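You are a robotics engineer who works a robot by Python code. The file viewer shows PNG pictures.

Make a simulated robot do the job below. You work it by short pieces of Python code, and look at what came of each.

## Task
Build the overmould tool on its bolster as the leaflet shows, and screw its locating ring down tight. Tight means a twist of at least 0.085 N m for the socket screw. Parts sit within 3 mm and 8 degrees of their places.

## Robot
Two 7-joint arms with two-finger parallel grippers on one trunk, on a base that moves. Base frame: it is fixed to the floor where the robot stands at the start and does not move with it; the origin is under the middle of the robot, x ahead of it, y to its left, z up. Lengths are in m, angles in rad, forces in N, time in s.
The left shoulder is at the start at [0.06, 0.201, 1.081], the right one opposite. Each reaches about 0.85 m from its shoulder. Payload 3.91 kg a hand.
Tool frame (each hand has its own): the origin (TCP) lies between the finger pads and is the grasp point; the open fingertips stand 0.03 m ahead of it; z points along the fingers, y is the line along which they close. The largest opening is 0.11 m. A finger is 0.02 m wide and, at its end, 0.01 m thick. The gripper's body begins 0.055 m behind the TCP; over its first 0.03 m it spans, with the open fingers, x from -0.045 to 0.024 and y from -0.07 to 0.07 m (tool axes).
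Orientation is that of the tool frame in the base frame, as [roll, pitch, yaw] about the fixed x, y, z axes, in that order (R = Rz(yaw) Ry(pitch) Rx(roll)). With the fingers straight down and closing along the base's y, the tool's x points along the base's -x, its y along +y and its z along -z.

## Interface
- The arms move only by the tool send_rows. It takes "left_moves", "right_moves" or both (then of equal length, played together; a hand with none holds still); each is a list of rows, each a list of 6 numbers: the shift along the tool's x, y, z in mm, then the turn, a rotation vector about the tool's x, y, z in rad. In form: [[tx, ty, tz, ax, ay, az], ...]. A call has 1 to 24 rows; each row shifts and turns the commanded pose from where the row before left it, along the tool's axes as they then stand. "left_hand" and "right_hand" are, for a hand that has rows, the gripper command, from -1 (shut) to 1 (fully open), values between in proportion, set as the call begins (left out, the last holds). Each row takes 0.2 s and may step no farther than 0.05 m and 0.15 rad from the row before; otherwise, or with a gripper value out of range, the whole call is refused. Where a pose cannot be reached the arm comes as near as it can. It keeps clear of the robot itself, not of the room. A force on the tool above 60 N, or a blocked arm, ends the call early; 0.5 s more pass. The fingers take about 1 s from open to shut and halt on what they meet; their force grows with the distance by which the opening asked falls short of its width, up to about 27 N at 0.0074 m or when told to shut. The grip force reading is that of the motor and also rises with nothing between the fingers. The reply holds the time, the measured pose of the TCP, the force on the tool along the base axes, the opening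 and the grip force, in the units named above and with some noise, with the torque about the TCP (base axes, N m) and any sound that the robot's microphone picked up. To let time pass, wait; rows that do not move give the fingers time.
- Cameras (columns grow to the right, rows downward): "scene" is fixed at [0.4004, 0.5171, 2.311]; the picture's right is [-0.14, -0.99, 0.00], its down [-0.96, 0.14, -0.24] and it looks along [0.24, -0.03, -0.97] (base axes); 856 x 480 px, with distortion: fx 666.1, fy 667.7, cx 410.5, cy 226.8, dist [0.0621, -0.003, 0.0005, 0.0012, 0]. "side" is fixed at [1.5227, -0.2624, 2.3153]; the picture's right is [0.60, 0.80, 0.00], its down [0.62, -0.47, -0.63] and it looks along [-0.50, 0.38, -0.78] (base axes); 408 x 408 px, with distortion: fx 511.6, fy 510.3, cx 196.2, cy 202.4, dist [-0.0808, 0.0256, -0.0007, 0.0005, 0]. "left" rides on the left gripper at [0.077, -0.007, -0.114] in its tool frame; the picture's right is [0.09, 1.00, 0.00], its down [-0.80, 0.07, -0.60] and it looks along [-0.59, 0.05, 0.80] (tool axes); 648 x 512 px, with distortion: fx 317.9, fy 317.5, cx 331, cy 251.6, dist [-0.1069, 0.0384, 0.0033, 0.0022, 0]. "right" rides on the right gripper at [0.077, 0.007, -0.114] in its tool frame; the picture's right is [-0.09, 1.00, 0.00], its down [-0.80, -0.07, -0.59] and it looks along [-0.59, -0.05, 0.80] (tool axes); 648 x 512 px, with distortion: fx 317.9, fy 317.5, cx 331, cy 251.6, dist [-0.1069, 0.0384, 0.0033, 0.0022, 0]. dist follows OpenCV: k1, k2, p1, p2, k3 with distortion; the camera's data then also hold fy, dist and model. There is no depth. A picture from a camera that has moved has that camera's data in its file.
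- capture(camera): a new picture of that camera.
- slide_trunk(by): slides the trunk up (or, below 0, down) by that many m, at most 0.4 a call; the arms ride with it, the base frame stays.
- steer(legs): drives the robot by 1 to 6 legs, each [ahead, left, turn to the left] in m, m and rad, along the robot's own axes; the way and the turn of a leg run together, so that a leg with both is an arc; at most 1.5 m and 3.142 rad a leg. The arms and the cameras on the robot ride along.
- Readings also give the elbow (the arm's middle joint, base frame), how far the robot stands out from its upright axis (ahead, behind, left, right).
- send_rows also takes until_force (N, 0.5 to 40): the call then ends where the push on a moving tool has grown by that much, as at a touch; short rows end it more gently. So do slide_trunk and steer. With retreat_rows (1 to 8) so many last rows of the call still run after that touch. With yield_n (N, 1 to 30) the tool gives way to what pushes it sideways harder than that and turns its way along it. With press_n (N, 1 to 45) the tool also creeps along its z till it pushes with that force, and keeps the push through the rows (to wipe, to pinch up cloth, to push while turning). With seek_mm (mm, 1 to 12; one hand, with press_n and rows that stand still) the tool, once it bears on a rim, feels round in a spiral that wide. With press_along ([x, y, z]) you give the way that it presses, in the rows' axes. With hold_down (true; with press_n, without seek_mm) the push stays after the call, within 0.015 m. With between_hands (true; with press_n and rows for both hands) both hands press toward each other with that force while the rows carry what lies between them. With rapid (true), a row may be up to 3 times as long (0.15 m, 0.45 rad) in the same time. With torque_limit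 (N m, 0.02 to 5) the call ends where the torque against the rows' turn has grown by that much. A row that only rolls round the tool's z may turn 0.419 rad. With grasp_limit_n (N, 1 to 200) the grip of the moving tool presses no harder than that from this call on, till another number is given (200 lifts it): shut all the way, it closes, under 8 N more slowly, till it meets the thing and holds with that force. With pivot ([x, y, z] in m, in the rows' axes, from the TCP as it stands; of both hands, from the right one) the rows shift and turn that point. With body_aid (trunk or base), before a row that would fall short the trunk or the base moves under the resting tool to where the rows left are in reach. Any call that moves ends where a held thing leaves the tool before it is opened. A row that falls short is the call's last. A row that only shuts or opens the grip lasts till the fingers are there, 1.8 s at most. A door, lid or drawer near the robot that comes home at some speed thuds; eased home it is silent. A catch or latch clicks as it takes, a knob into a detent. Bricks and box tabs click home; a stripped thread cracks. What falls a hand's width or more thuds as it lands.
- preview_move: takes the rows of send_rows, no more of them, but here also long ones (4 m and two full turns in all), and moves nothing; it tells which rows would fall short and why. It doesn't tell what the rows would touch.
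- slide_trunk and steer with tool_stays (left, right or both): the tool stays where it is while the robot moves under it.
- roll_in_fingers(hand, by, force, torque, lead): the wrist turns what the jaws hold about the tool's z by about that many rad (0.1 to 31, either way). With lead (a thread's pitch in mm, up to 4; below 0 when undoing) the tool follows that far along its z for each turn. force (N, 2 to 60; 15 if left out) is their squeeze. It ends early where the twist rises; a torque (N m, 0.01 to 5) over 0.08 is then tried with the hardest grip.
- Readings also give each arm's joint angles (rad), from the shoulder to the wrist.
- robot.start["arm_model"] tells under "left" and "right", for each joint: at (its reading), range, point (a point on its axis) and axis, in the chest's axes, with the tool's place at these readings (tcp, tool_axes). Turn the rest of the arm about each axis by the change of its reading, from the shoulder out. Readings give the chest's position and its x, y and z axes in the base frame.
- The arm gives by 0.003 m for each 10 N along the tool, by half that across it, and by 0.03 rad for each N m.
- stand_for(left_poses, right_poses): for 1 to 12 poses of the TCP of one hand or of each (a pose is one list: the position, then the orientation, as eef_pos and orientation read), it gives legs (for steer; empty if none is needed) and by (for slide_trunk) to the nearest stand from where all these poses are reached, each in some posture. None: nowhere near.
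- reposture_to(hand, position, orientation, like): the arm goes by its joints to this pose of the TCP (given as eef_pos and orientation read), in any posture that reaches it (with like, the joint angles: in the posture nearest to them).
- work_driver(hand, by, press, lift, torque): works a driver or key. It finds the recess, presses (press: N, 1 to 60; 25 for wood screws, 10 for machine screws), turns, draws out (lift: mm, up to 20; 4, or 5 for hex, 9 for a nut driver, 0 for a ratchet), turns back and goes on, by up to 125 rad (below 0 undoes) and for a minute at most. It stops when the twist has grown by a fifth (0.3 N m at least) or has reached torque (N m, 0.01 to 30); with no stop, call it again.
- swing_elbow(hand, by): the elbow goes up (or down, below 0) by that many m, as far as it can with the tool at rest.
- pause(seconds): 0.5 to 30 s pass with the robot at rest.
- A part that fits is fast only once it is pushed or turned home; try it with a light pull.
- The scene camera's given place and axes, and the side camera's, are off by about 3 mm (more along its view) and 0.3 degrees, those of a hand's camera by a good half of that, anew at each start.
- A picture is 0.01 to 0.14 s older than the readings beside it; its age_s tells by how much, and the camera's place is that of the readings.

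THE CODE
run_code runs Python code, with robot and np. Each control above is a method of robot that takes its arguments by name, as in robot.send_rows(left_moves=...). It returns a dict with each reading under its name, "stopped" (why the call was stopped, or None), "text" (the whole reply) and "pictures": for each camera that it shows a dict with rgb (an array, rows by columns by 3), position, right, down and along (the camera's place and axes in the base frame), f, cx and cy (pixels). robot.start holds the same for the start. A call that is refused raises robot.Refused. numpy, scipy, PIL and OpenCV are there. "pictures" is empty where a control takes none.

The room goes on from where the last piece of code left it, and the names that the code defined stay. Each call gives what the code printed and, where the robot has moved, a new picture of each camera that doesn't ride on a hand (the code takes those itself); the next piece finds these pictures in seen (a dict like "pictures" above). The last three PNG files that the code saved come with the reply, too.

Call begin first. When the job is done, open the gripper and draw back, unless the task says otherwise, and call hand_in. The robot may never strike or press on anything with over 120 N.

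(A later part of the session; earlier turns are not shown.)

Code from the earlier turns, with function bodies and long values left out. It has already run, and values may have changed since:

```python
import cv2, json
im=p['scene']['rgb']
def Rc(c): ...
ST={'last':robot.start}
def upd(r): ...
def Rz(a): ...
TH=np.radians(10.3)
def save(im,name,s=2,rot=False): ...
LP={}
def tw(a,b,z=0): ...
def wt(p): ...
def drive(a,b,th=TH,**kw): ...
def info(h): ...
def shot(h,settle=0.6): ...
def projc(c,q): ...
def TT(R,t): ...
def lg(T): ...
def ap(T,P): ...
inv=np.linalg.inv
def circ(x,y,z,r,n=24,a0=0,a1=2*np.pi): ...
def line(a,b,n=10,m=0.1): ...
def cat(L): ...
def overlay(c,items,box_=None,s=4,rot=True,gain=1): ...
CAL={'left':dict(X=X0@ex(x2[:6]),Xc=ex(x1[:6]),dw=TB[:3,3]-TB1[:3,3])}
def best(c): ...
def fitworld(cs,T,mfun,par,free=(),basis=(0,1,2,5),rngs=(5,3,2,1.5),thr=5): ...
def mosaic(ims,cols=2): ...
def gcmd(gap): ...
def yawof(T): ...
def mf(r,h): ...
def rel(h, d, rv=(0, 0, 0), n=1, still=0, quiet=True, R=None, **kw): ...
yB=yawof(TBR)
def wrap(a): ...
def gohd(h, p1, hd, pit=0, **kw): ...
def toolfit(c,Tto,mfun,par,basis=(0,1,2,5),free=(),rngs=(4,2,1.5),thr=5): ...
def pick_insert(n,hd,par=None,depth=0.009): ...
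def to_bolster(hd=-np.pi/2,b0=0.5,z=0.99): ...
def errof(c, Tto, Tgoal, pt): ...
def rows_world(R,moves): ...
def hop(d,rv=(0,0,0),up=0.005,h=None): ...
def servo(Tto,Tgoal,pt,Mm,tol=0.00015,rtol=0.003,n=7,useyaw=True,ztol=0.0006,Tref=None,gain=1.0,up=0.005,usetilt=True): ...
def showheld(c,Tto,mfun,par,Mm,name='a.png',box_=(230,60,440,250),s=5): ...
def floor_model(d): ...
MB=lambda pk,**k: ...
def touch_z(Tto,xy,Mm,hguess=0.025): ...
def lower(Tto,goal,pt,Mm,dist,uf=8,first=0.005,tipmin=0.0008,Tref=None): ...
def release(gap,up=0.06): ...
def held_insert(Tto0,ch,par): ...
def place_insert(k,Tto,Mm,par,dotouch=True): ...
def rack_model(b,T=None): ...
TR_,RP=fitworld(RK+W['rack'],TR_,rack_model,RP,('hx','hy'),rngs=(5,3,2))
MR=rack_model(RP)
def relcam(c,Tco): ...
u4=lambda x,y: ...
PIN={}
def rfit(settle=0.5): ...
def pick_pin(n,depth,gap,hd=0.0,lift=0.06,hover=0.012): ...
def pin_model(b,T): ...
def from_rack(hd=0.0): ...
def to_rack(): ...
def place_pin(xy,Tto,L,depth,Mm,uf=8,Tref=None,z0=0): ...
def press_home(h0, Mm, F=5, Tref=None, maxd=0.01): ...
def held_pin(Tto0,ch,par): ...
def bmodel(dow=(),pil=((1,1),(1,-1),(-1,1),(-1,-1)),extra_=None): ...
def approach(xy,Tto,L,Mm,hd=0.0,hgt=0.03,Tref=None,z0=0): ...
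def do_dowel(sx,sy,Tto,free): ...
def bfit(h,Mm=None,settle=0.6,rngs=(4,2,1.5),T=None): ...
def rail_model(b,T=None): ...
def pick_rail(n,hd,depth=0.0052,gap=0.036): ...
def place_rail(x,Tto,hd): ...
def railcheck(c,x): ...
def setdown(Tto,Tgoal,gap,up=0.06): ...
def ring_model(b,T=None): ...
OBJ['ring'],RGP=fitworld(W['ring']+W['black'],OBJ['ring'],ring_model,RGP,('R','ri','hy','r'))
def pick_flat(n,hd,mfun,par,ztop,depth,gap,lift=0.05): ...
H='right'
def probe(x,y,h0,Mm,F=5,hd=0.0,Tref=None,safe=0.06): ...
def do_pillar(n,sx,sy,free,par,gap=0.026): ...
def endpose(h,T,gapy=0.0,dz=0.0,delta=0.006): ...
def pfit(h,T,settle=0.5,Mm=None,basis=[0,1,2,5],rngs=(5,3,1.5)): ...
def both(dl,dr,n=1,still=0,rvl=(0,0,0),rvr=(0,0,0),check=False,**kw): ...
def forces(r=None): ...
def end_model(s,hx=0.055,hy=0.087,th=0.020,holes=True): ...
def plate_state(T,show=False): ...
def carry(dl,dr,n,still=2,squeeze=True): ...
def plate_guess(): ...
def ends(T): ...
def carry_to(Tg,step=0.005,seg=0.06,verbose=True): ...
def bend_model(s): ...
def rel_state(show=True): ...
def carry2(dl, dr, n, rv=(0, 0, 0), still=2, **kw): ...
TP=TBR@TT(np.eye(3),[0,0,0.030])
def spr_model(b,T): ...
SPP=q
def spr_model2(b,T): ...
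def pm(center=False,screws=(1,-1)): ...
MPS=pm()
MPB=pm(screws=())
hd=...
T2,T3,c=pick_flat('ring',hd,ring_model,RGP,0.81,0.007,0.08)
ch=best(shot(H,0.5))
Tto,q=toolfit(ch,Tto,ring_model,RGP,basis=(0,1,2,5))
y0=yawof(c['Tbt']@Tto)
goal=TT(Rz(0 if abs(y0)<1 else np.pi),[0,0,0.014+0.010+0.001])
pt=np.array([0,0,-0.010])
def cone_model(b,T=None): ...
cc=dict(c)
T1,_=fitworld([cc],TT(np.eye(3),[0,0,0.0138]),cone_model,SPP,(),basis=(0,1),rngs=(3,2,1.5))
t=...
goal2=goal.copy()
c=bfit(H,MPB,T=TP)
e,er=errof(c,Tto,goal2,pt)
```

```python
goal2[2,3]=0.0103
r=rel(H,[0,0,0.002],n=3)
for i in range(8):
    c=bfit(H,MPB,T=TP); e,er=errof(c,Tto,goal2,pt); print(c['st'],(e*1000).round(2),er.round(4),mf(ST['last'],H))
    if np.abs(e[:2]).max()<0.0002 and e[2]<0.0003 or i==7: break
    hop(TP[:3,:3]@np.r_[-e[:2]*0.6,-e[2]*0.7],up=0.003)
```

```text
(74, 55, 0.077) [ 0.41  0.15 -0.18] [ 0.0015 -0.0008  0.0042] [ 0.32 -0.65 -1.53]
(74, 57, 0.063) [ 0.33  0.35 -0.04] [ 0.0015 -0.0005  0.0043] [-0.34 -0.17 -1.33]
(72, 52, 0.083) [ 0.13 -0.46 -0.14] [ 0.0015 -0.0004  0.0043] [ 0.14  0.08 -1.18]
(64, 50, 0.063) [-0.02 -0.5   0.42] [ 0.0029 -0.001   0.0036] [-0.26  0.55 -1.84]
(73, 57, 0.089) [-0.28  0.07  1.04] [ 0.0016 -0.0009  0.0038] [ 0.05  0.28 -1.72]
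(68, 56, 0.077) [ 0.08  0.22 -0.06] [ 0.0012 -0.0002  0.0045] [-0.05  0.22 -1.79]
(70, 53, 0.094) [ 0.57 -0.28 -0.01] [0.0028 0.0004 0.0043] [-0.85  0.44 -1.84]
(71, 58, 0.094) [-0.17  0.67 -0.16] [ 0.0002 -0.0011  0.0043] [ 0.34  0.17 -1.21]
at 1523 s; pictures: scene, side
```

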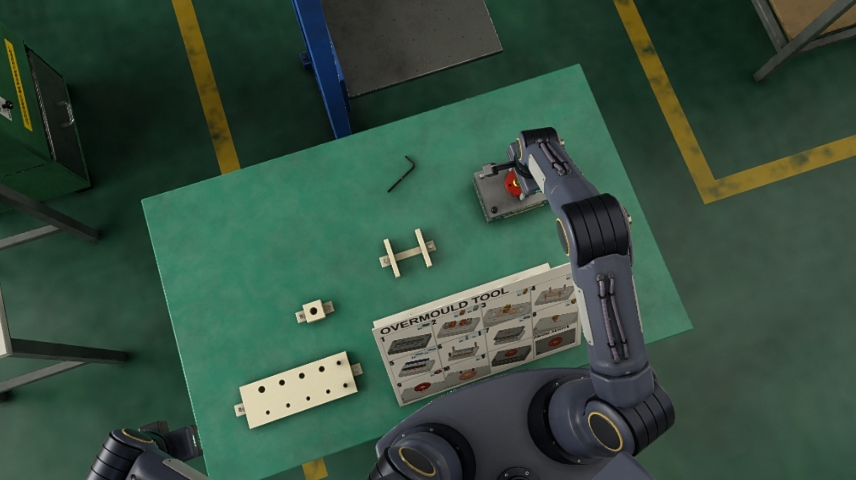

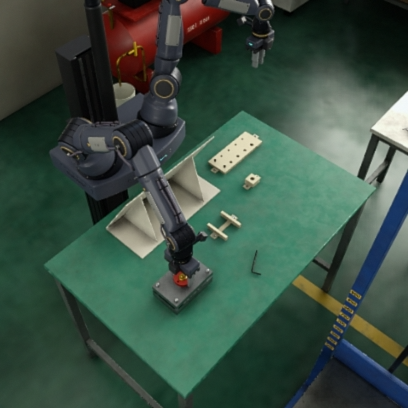

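```python
for i in range(12):
    hop(TP[:3,:3]@np.r_[-e[:2]*0.6,-e[2]*0.7],[0,0,-0.003 if i==0 else 0],up=0.003)
    c=bfit(H,MPB,T=TP); e,er=errof(c,Tto,goal2,pt); print(c['st'],(e*1000).round(2),er.round(4),mf(ST['last'],H))
    if np.hypot(*e[:2])<0.00027 and e[2]<0.0004: break
release(0.075,up=0.03)
r=gohd(H,ap(TP,[0,0,0.075]),yB-TH)
def ring_on_plate(show=True):
    c=bfit(H,MPB,T=TP); cc=dict(c); cc['T']=inv(c['Tcb'])
    T1,_=fitworld([cc],TT(np.eye(3),[0,0,0.010]),ring_model,RGP,(),basis=(0,1,5),rngs=(3,2,1.5))
    print(c['st'],'ring',(T1[:3,3]*1000).round(2),round(yawof(T1),4))
    if show: save(overlay(c,[(c['Tcb'],MPB[0]),(c['Tcb']@T1,ring_model(RGP)[0])],(220,110,450,310),s=4),'a.png',1)
    return T1
TRG=ring_on_plate()
```

```text
(71, 54, 0.078) [-0.3  -0.19 -0.18] [ 0.0011  0.0006 -0.004 ] [-0.09 -0.03 -0.52]
(70, 54, 0.094) [ 0.37 -0.3  -0.15] [ 0.0013 -0.0006 -0.0047] [-0.71  0.04 -0.04]
(71, 55, 0.103) [-0.38  0.23 -0.04] [ 0.0009  0.0016 -0.0037] [ 0.03  0.09 -1.76]
(68, 51, 0.087) [-0.64 -0.06  0.27] [ 0.0008  0.0004 -0.0047] [ 1.56  0.49 -1.58]
(69, 57, 0.069) [ 0.06  0.22 -0.2 ] [ 0.0008  0.0006 -0.0048] [ 0.04 -0.45 -0.68]
right t 1533.7 pos [0.8123, 0.2145, 0.8926] ori [-3.141, -0.001, 1.75] F [-0.5, 0.6, 0.6] T [0.01, 0.01, -0.01] gap 0.0751 gf 0.0  
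fit [-0.      0.0001  0.01   -0.0063] yaw(t) -10.7 {} n 112 good 95 med 0.11
(106, 101, 0.072) ring [-0.01  0.07 10.  ] -0.0063
at 1538 s; pictures: scene, side, a.png
```

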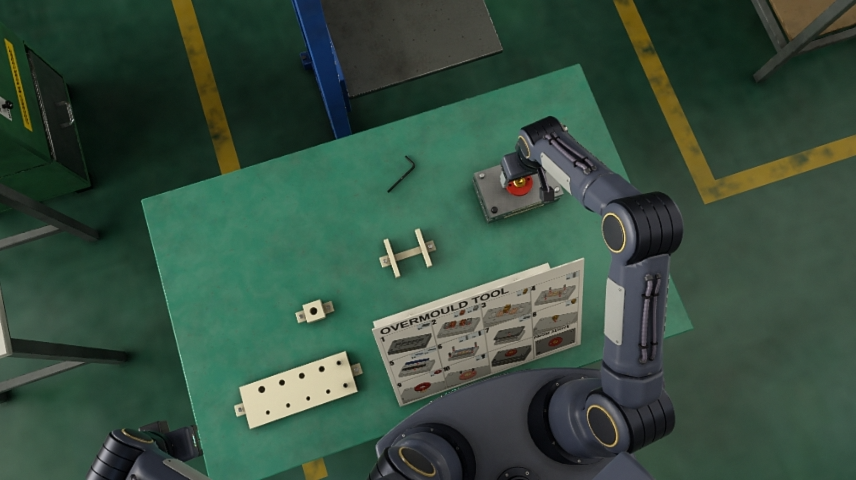

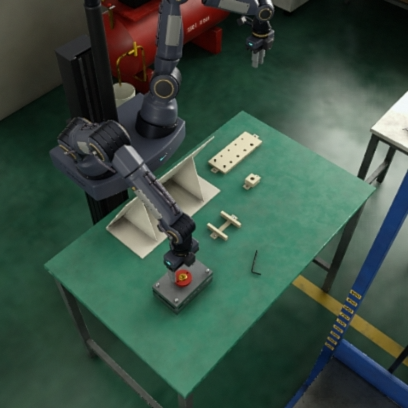

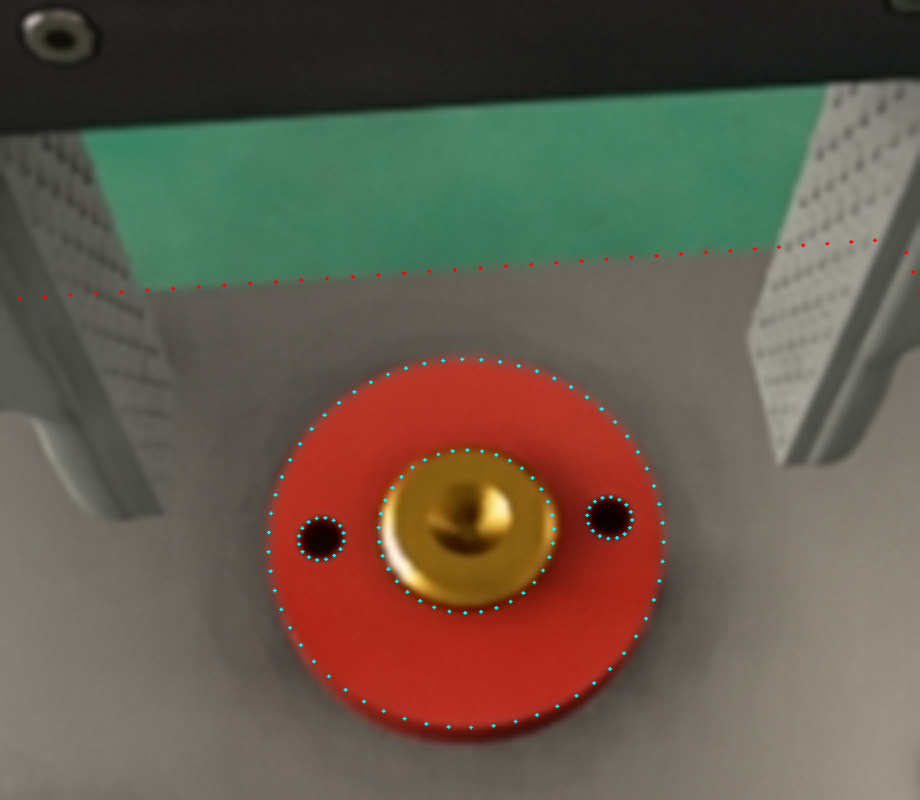

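```python
def desc(v):
    if isinstance(v,dict): return {k:(desc(x) if k not in ('rgb','_f') else 'img') for k,x in list(v.items())[:4]}
    if isinstance(v,list): return [len(v)]+[desc(v[0])] if v else []
    if isinstance(v,np.ndarray): return v.shape
    return type(v).__name__
for n in ['LP','A','B','V','c2','c1','S0','VR','vs','S','D','PK','IG','cr','RC','cl','ds']: print(n,str(desc(globals()[n]))[:200])
for n in ['A','B','c2','c1','LP']:
    v=globals()[n]
    if isinstance(v,dict) and 'T' in v: print(n,wt(v['T'][:3,3]))
print(im.shape)
```

```text
LP {1: {'position': (3,), 'right': (3,), 'down': (3,), 'along': (3,)}, 2: {'position': (3,), 'right': (3,), 'down': (3,), 'along': (3,)}, 3: {'position': (3,), 'right': (3,), 'down': (3,), 'along': (3,)}
A []
B []
V [18, {'position': (3,), 'right': (3,), 'down': (3,), 'along': (3,)}]
c2 {'position': (3,), 'right': (3,), 'down': (3,), 'along': (3,)}
c1 {'position': (3,), 'right': (3,), 'down': (3,), 'along': (3,)}
S0 {'position': (3,), 'right': (3,), 'down': (3,), 'along': (3,)}
VR [20, {'position': (3,), 'right': (3,), 'down': (3,), 'along': (3,)}]
vs [7, {'position': (3,), 'right': (3,), 'down': (3,), 'along': (3,)}]
S {'position': (3,), 'right': (3,), 'down': (3,), 'along': (3,)}
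D {'position': (3,), 'right': (3,), 'down': (3,), 'along': (3,)}
PK [5, 'float']
IG {'l': 'int', 'w': 'int', 'h': 'float'}
cr {'position': (3,), 'right': (3,), 'down': (3,), 'along': (3,)}
RC [5, {'position': (3,), 'right': (3,), 'down': (3,), 'along': (3,)}]
cl {'position': (3,), 'right': (3,), 'down': (3,), 'along': (3,)}
ds [2, (3,)]
c1 [0.3468 0.7608 0.9959]
(480, 856, 3)
at 1538 s; pictures: none, as the robot has not moved
```

```python
print(LP.keys())
ks=list(LP.keys())
save(mosaic([np.ascontiguousarray(LP[k]['rgb'][::-1,::-1]) for k in ks],3),'a.png',1)
```

```text
dict_keys([1, 2, 3, 4, 8, 7, 6, 5, 9, 10, 11, 12])
at 1538 s; pictures: none, as the robot has not moved
```

```python
ims=[cv2.resize(np.ascontiguousarray(LP[k]['rgb'][::-1,::-1]),None,fx=1.3,fy=1.3,interpolation=cv2.INTER_CUBIC) for k in (9,10,11,12)]
save(mosaic(ims,2),'b.png',1)
```

```text
at 1538 s; pictures: b.png
```

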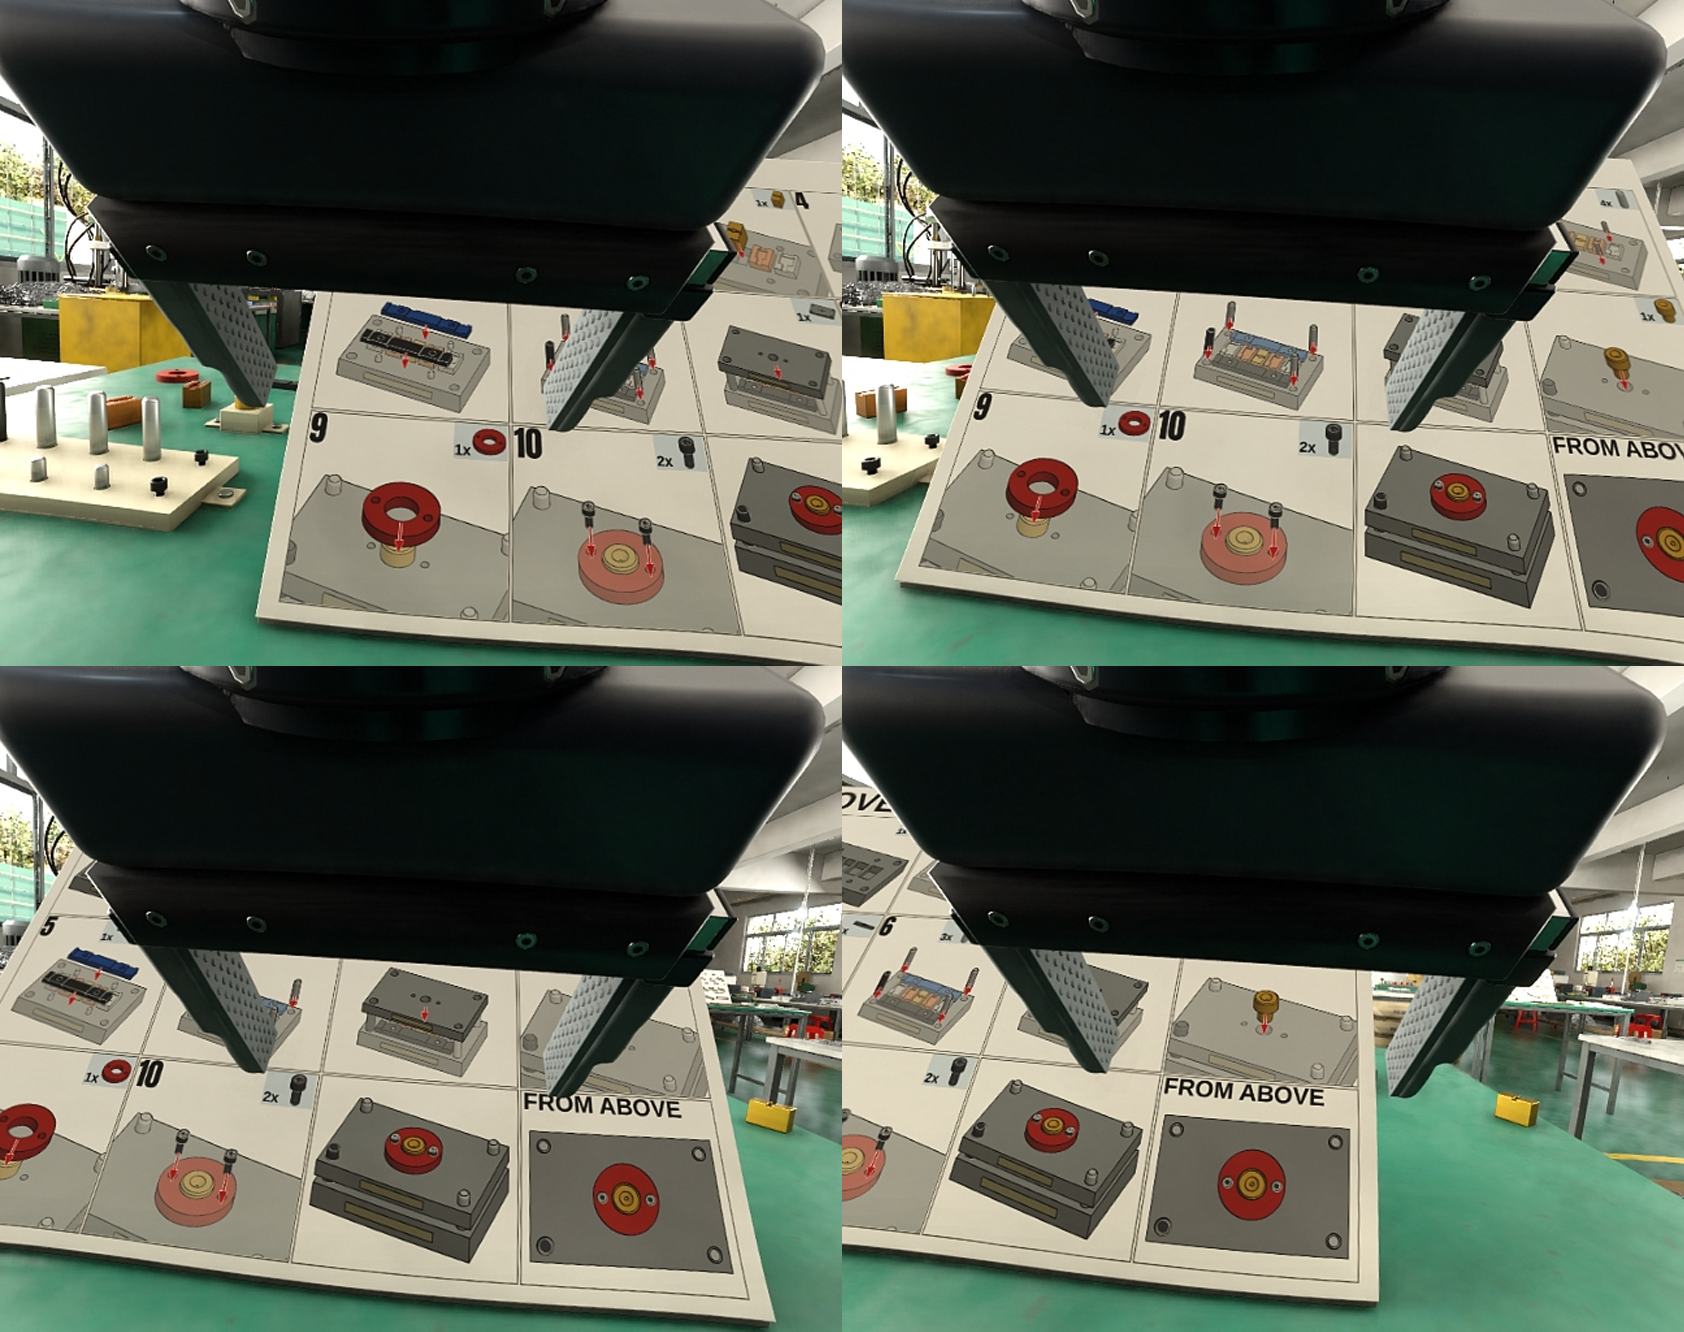

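View /workdir/runs/start0/b.png

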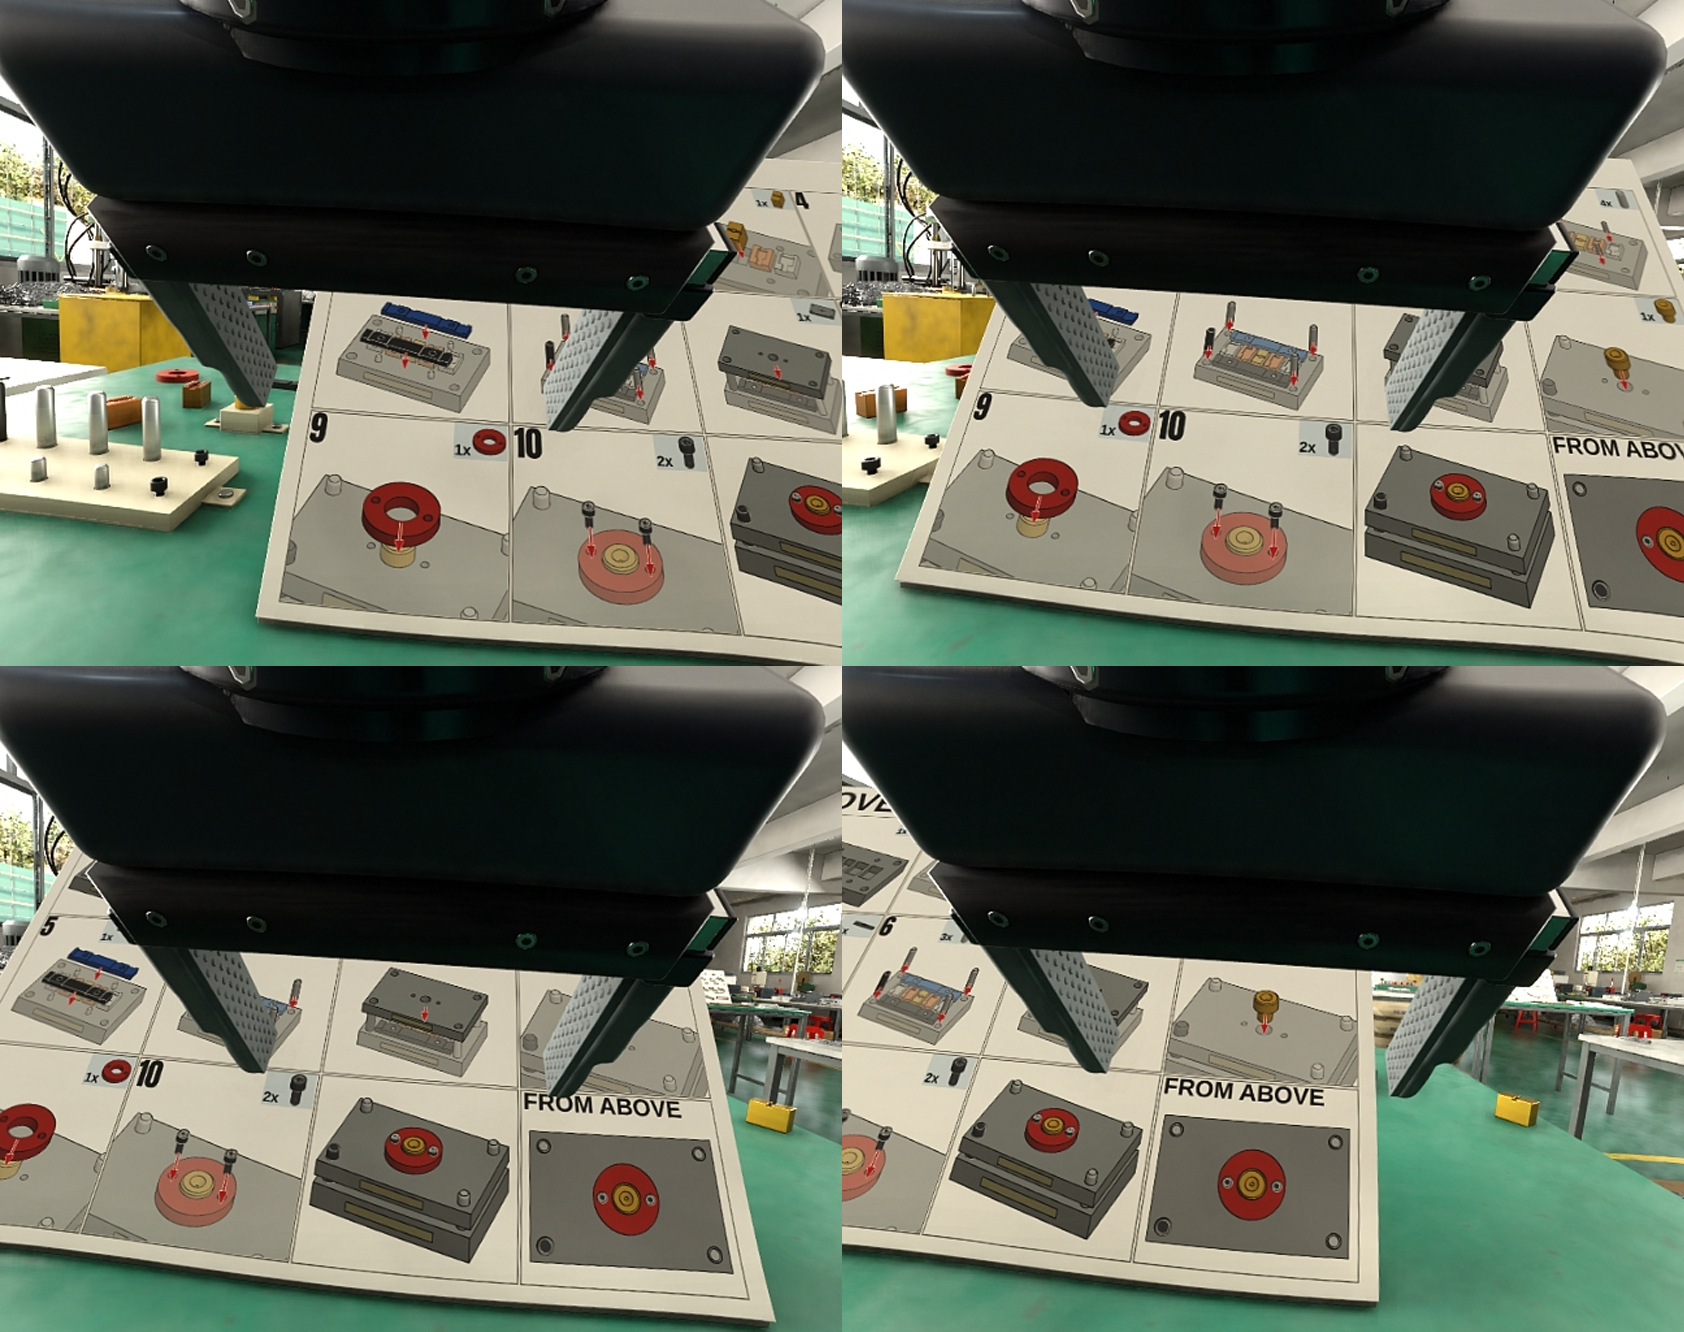

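```python
r=gohd(H,tw(0.41,0.26,0.98),0,grip=gcmd(0.024))
to_rack(); info(H)
print(wt(ap(TR_,PIN['S0'])),wt(ap(TR_,PIN['S1'])),PIN['S0'],PIN['S1'])
P=PIN['S0']
r=gohd(H,ap(TR_,[P[0],P[1]+0.04,0.13]),0); info(H)
r=gohd(H,ap(TR_,[P[0],P[1]+0.02,0.09]),0); info(H)
```

```text
base [-0.1475  0.722 ] hd -0.0078 stop None t 1542.5 trunk [-0.585, 0.005]
base [-0.2525  0.716 ] hd -0.0078 stop None t 1546.8 trunk [-0.585, 0.005]
right q [-0.805, 1.07, -0.12, 1.29, -0.178, 1.03, 0.833] elbow(t) [0.012  0.6577 1.3691] tcp(t) [0.1943 0.8566 0.9994] trunk 0.005 clear [0.269 0.175 0.095]
[0.1595 0.7669 0.8219] [0.1096 0.7666 0.8219] [ 0.0252 -0.0996  0.01  ] [-0.0247 -0.0997  0.01  ]
right q [-0.777, 1.033, -0.15, 1.587, -0.204, 0.763, 0.84] elbow(t) [0.0164 0.6453 1.3731] tcp(t) [0.1593 0.8069 0.9422] trunk 0.005 clear [0.271 0.11  0.044]
right q [-0.737, 1.093, -0.164, 1.63, -0.22, 0.649, 0.822] elbow(t) [0.0276 0.6475 1.3562] tcp(t) [0.1588 0.7885 0.9015] trunk 0.005 clear [0.254 0.079 0.031]
at 1549 s; pictures: scene, side
```

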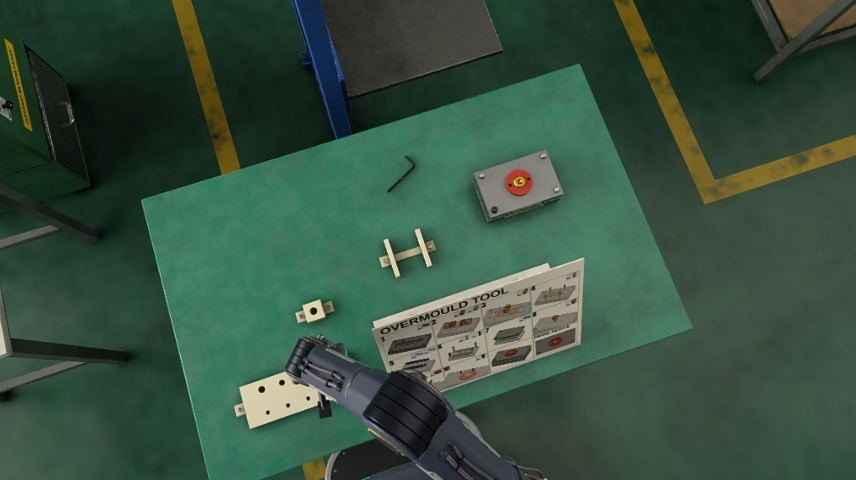

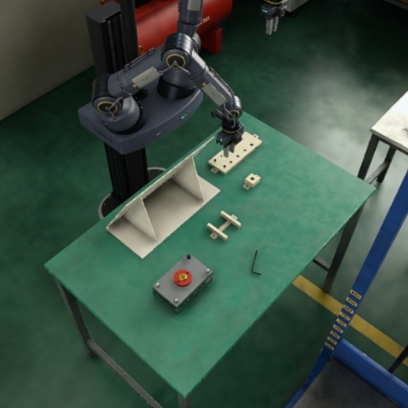

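```python
print([j['range'] for j in robot.start['arm_model']['right']['joints']] if 'joints' in robot.start['arm_model']['right'] else robot.start['arm_model']['right'])
HDS=-1.3
r=gohd(H,ap(TR_,[P[0],P[1]+0.03,0.10]),HDS); info(H)
r=gohd(H,ap(TR_,[P[0],P[1],0.07]),HDS); info(H)
c=rfit(); print(c['st'],c['Tbt'][:3,3]*1000)
save(overlay(c,[(c['Tcb'],MR[0])],(220,60,450,310),s=4),'a.png',1)
```

```text
{'at': [-0.71384, 0.43197, 0.23806, 1.7668, -0.3166, 1.25995, 1.08996], 'range': [[-2.25147, 2.25147], [-1.46608, 2.05949], [-2.56563, 2.56563], [0.03491, 2.6529], [-2.86234, 2.86234], [-2.00713, 2.00713], [-3.00197, 3.00197]], 'point': [[0.0592, -0.1473, -0.1511], [0.059, -0.2027, 0.0], [0.091, -0.2082, 0.0961], [0.1657, -0.2212, 0.3202], [0.2098, -0.1369, 0.2899], [0.3035, 0.0422, 0.2255], [0.3036, 0.0423, 0.1555]], 'axis': [[0.0008, 0.344, -0.939], [-0.655, 0.7097, 0.2594], [0.3156, -0.0549, 0.9473], [-0.7984, 0.5241, 0.2964], [0.4415, 0.8443, -0.3037], [-0.8862, 0.4633, -0.0003], [0.0013, 0.002, -1.0]], 'slides': [False, False, False, False, False, False, False], 'tcp': [0.3037, 0.0426, 0.0205], 'tool_axes': [[-1.0, 0.0008, -0.0013], [0.0008, 1.0, 0.002], [0.0013, 0.002, -1.0]]}
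right q [-0.949, 1.14, -0.454, 1.611, 0.239, 0.679, 1.794] elbow(t) [-0.014   0.6986  1.36  ] tcp(t) [0.1625 0.7963 0.9131] trunk 0.005 clear [0.278 0.087 0.081]
right q [-0.895, 1.168, -0.443, 1.681, 0.236, 0.569, 1.738] elbow(t) [0.0021 0.6936 1.3487] tcp(t) [0.1571 0.7668 0.8806] trunk 0.005 clear [0.265 0.056 0.05 ]
(51, 51, 0.063) [ 23.1069 -98.8888  68.8669]
at 1553 s; pictures: scene, side, a.png
```

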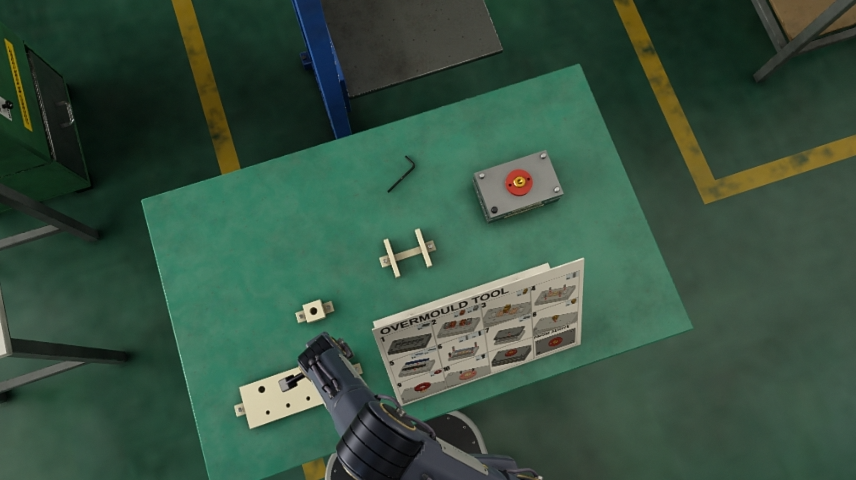

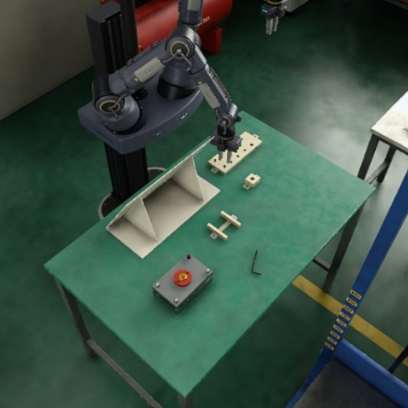

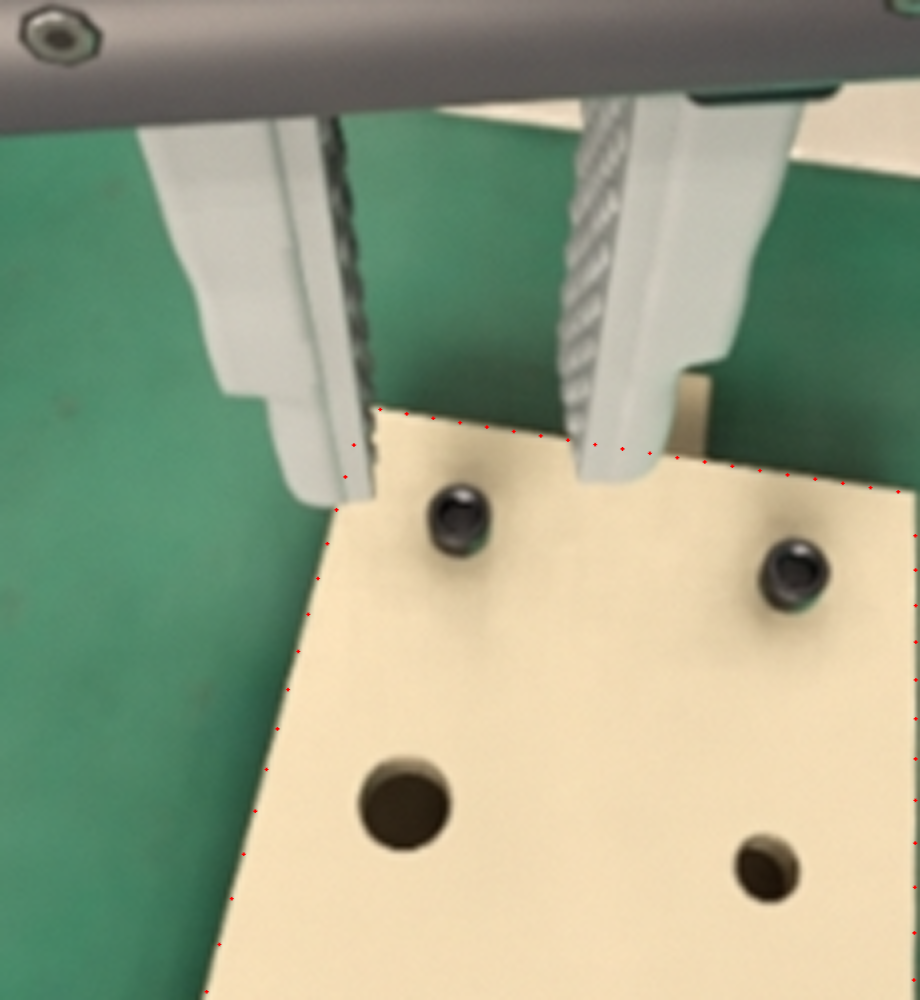

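```python
def scr_model(b,T):
    r,ch,h=[b[k]/1000 for k in ('r','ch','h')]
    o=inv(T)[:3,3]; a=np.arctan2(o[1],o[0]); da=np.arccos(min(1,r/np.hypot(o[0],o[1])))
    Ls=[circ(0,0,-ch,r,14,a+np.pi-1.5,a+np.pi+1.5),circ(0,0,-h,r,14,a-1.5,a+1.5)]
    P,Tn=cat(Ls); return P,Tn,np.zeros(len(P))
SCP=dict(r=5.0,ch=0.5,h=6.0)
cc=dict(c); cc['T']=inv(c['Tcb']); ims=[]
for n in ('S0','S1'):
    T1,q=fitworld([cc],TT(np.eye(3),PIN[n]),scr_model,SCP,('r','h'),basis=(0,1),rngs=(3,2,1.5)); print(T1[:3,3]*1000)
    t=c['Tcb']@T1; x,y=projc(c,t[:3,3][None])[0].astype(int); ims.append(overlay(c,[(t,scr_model(q,t)[0])],(x-16,y-18,x+16,y+14),s=14,gain=1.5))
c9=LP[9]; T9=TT(Rc(c9),np.array(c9['position']))
for n in ('S0','S1'):
    t=inv(T9)@TR_@TT(np.eye(3),PIN[n]); x,y=projc(c9,t[:3,3][None])[0].astype(int); print(x,y,t[2,3]); ims.append(overlay(c9,[(t,np.array([[0,0,0],[0,0,-0.006],[0,0,-0.010]]))],(x-16,y-22,x+16,y+10),s=14))
save(mosaic(ims,2),'a.png',1)
```

```text
fit [ 0.0251 -0.1002  0.01    0.    ] yaw(t) -10.3 {'r': 4.83, 'h': 6.57} n 28 good 28 med 0.05
[  25.0696 -100.1584   10.    ]
fit [-0.025  -0.1003  0.01    0.    ] yaw(t) -10.3 {'r': 4.75, 'h': 7.11} n 28 good 28 med 0.07
[ -25.0438 -100.2781   10.    ]
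493 162 0.29556250986577093
526 140 0.24591326198275082
at 1553 s; pictures: a.png
```

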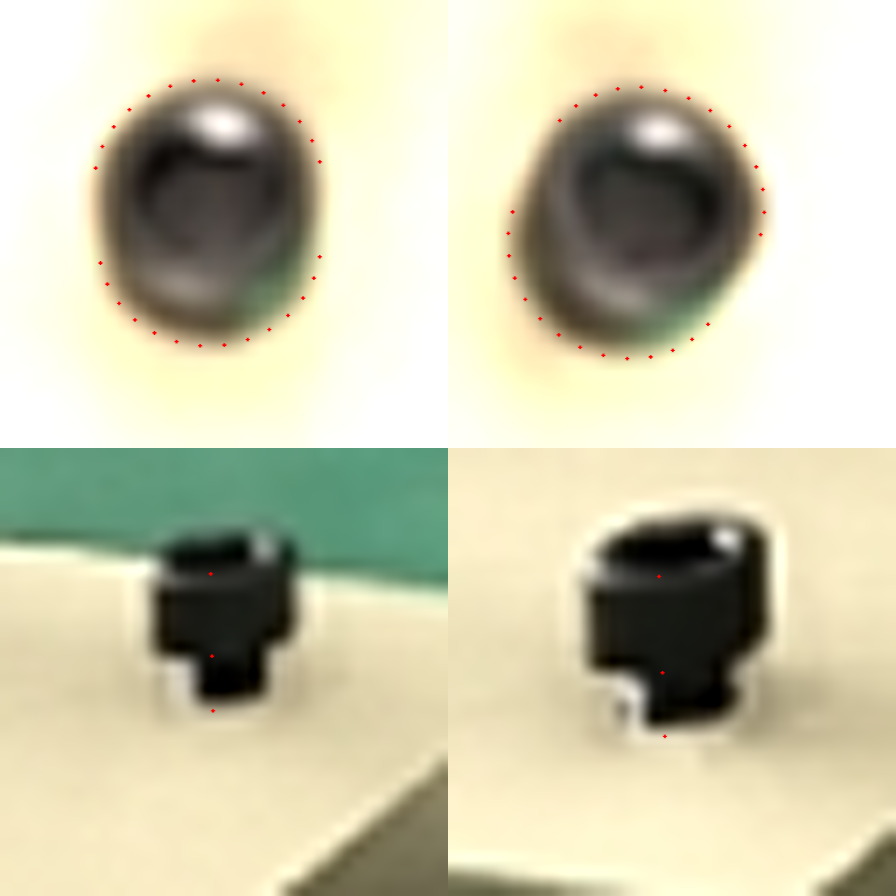

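```python
PIN['S0']=np.array([0.0251,-0.1000,0.010]); PIN['S1']=np.array([-0.0250,-0.1001,0.010])
Tto0,ch,cb=pick_pin('S0',0.0055,0.022,hd=HDS,lift=0.05); info(H)
t=inv(CAL[H]['X'])@Tto0
save(overlay(ch,[(t,scr_model(SCP,t)[0]),(t,circ(0,0,-0.022,0.003,12)[0])],(300,150,370,230),s=11,gain=1.3),'a.png',1)
```

```text
(49, 47, 0.054) [1.12 1.26 9.02] [-0.0011  0.0001 -1.3011]
(47, 46, 0.048) [ 0.29 -0.05  7.93] [-0.0002  0.001  -1.3013]
at [ 0.14 -0.84  0.64]
right t 1561.3 pos [0.4773, 0.6665, 0.8472] ori [-3.14, 0.0, 2.023] F [-0.7, 0.2, 0.2] T [-0.03, 0.03, 0.05] gap 0.0083 gf 26.2  
F [-0.08  0.27  0.23] pin top in tool [ 0.59  0.48 25.51]
right t 1565.6 pos [0.4769, 0.6661, 0.9117] ori [-3.14, 0.0, 2.023] F [-0.4, 0.2, -0.4] T [0.0, 0.01, 0.02] gap 0.0083 gf 26.8  
right q [-0.92, 1.101, -0.469, 1.686, 0.232, 0.641, 1.733] elbow(t) [-0.0082  0.6841  1.3708] tcp(t) [0.16   0.7648 0.9114] trunk 0.005 clear [0.279 0.061 0.052]
at 1566 s; pictures: scene, side, a.png
```

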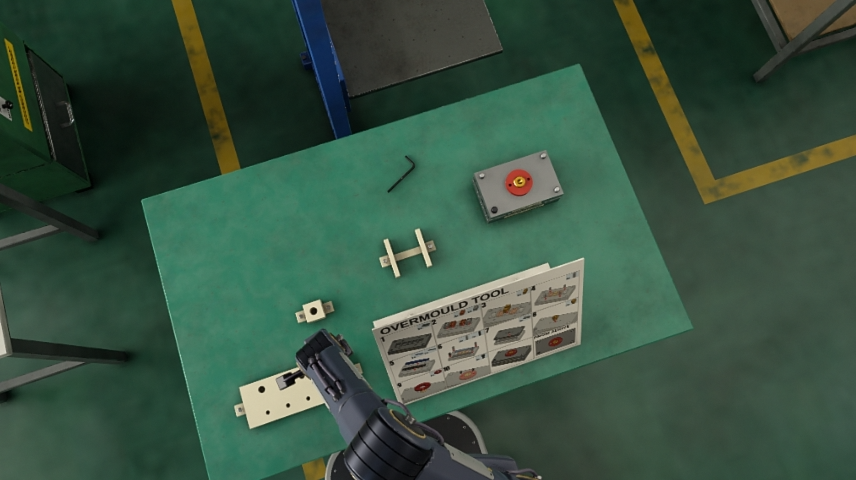

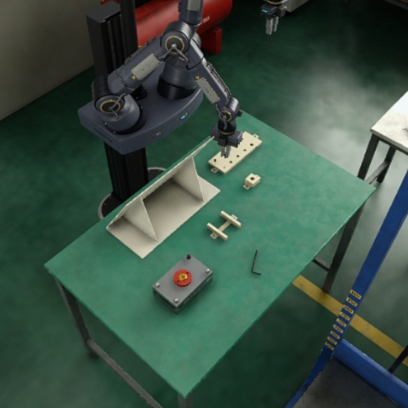

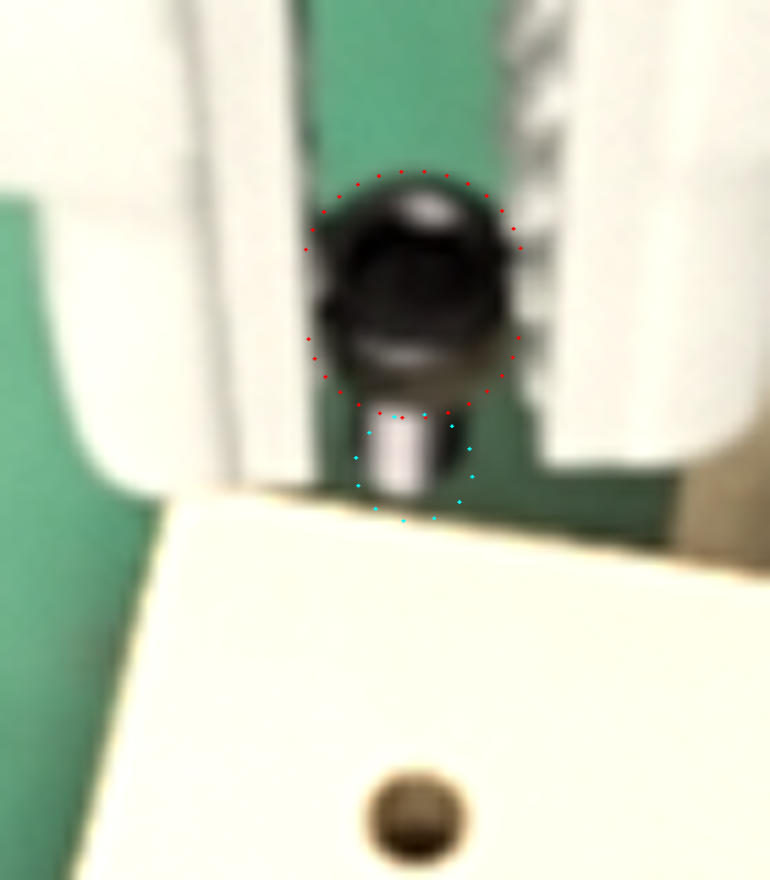

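```python
r=gohd(H,ap(TR_,[0.0,-0.065,0.10]),HDS); ch=best(shot(H,0.6))
def scr_model2(b,T):
    r,ch,h,rs,L=[b[k]/1000 for k in ('r','ch','h','rs','L')]
    o=inv(T)[:3,3]; a=np.arctan2(o[1],o[0]); da=np.arccos(min(1,rs/np.hypot(o[0],o[1])))
    Ls=[circ(0,0,-ch,r,10,a+np.pi-0.9,a+np.pi+0.9),circ(0,0,-h,r,3,a-1.0,a-0.7),circ(0,0,-h,r,3,a+0.7,a+1.0),circ(0,0,-L,rs,10,a-1.4,a+1.4)]
    for s in (-1,1):
        x,y=rs*np.cos(a+s*da),rs*np.sin(a+s*da); Ls.append(line((x,y,-0.0145),(x,y,-L+0.001),4,0.05))
    P,Tn=cat(Ls); return P,Tn,np.zeros(len(P))
SC2=dict(r=4.85,ch=0.5,h=6.2,rs=2.85,L=19.5)
Tto,q=toolfit(ch,Tto0,scr_model2,SC2,basis=(0,1),free=('L','rs'),rngs=(3,2,1.5)); print(Tto[:3,3]*1000,q)
t=inv(CAL[H]['X'])@Tto
save(overlay(ch,[(t,scr_model2(q,t)[0])],(310,165,360,220),s=16,gain=1.0),'a.png',1)
```

```text
fit [0.0005 0.0001 0.0255 0.    ] yaw(t) 169.7 {'L': 18.21, 'rs': 3.03} n 34 good 34 med 0.13
[ 0.5395  0.1355 25.5072] {'r': 4.85, 'ch': 0.5, 'h': 6.2, 'rs': 3.030461931318895, 'L': 18.21416508396942}
at 1568 s; pictures: scene, side, a.png
```

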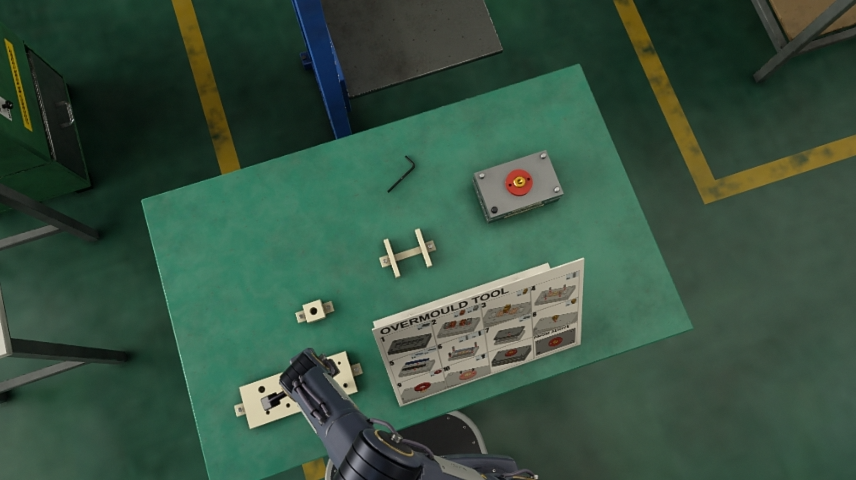

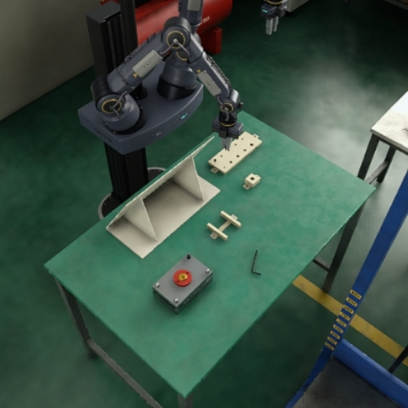

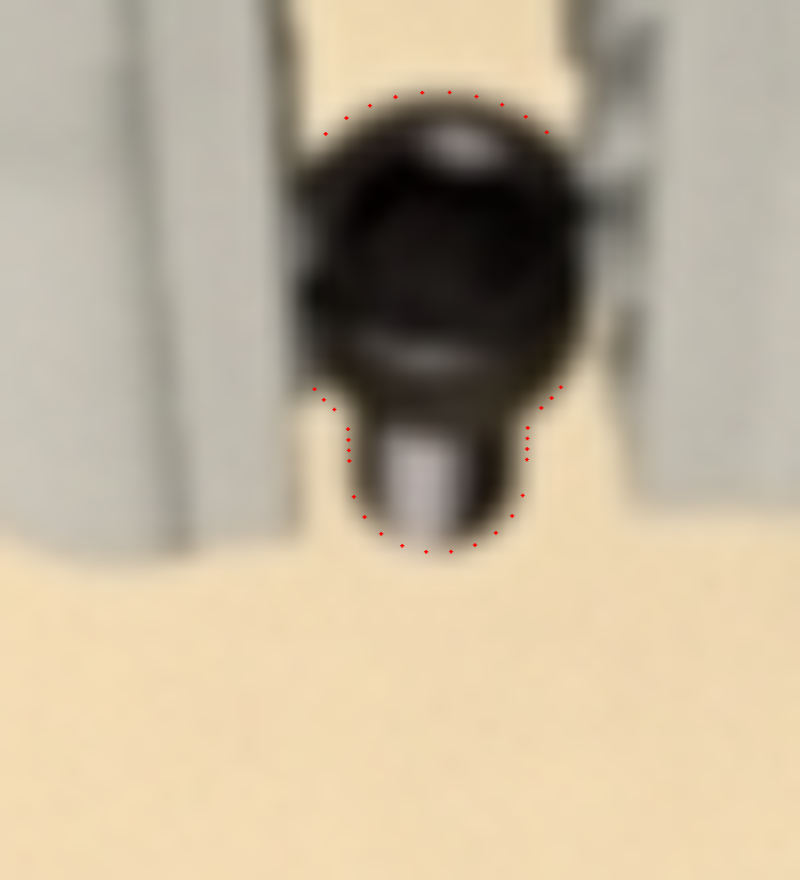

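```python
SC2=q; TtoS=Tto.copy()
from_rack(hd=HDS)
# reference = ring + plate outline (plate frame)
def mring(holes=(1,-1)):
    b=MPB; R_=RGP['R']/1000
    L=[(b[0],b[1]),circ(0,0,0.010,R_,48)]; pol=[b[2],np.zeros(48)]
    L.append(circ(0,0,0.0138,SPP['rc']/1000,16)); pol.append(np.zeros(16))
    for s in holes: L.append(circ(0,s*0.022,0.010,RGP['r']/1000,12)); pol.append(np.ones(12))
    return cat(L)+(np.concatenate(pol),)
MRG=mring(())
L=0.0195; XY=ap(TRG,[0,0.022,0])[:2]*0.5+np.array([0,0.022])*0.5; print(XY)
approach(XY,TtoS,L,MRG,hd=-np.pi/2,hgt=0.04,Tref=TP,z0=0.010)
ch=best(shot(H,0.5)); Tto,q=toolfit(ch,TtoS,scr_model2,SC2,basis=(0,1),free=('L',),rngs=(2,1.5)); print(Tto[:3,3]*1000,q['L'])
goal=TT(np.eye(3),[XY[0],XY[1],0.010+L+0.0015]); pt=np.array([0,0,-L])
c=bfit(H,MRG,T=TP); goal[:3,:3]=Rz(yawof(c['Tbt']@TtoS))
c,e=servo(TtoS,goal,pt,MRG,tol=0.00025,rtol=0.008,n=10,gain=0.6,ztol=0.001,useyaw=False,Tref=TP)
t=inv(CAL[H]['X'])@TtoS
save(overlay(c,[(c['Tcb'],mring()[0]),(t,scr_model2(SC2,t)[0])],(250,130,420,300),s=6,gain=1.2),'a.png',1)
```

```text
base [-0.1515  0.717 ] hd -0.0118 stop None t 1571.5 trunk [-0.585, 0.005]
base [-0.1511  0.5042] hd 0.0092 stop None t 1576.1 trunk [-0.585, 0.005]
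right q [-0.517, 0.949, -0.559, 1.326, 0.124, 1.007, 1.375] elbow(t) [0.1486 0.3618 1.3752] tcp(t) [0.4136 0.3876 0.9995] trunk 0.005 clear [0.183 0.178 0.127]
[0.0001 0.022 ]
approach (137, 96, 0.123) [-1.9 -4.2 31.6]
fit [0.0006 0.     0.0255 0.    ] yaw(t) 169.7 {'L': 18.21} n 31 good 27 med 0.17
[ 0.5673  0.0035 25.5072] 18.20937110003654
0 (106, 94, 0.086) e mm [1.57 3.36 6.22] rot [0.0002 0.001  0.    ]
1 (126, 89, 0.121) e mm [ 0.26 -0.11  0.12] rot [0.0002 0.0013 0.    ]
2 (124, 88, 0.133) e mm [0.13 0.41 0.03] rot [0.0002 0.0013 0.    ]
3 (115, 95, 0.094) e mm [0.   0.98 0.26] rot [-0.0009  0.0001  0.    ]
4 (115, 88, 0.094) e mm [ 0.15 -0.8  -0.81] rot [-0.001   0.0006  0.    ]
5 (116, 89, 0.101) e mm [ 0.18 -0.45  0.35] rot [-0.0004  0.0012  0.    ]
6 (126, 99, 0.102) e mm [-0.67  0.28  0.08] rot [0.0002 0.0003 0.    ]
7 (120, 88, 0.125) e mm [ 0.12 -1.12  0.73] rot [0.    0.001 0.   ]
8 (116, 100, 0.097) e mm [-0.92  1.01 -0.16] rot [0.0004 0.0012 0.    ]
9 (118, 88, 0.109) e mm [ 0.63 -0.08  0.31] rot [0.0007 0.0008 0.    ]
at 1600 s; pictures: scene, side, a.png
```

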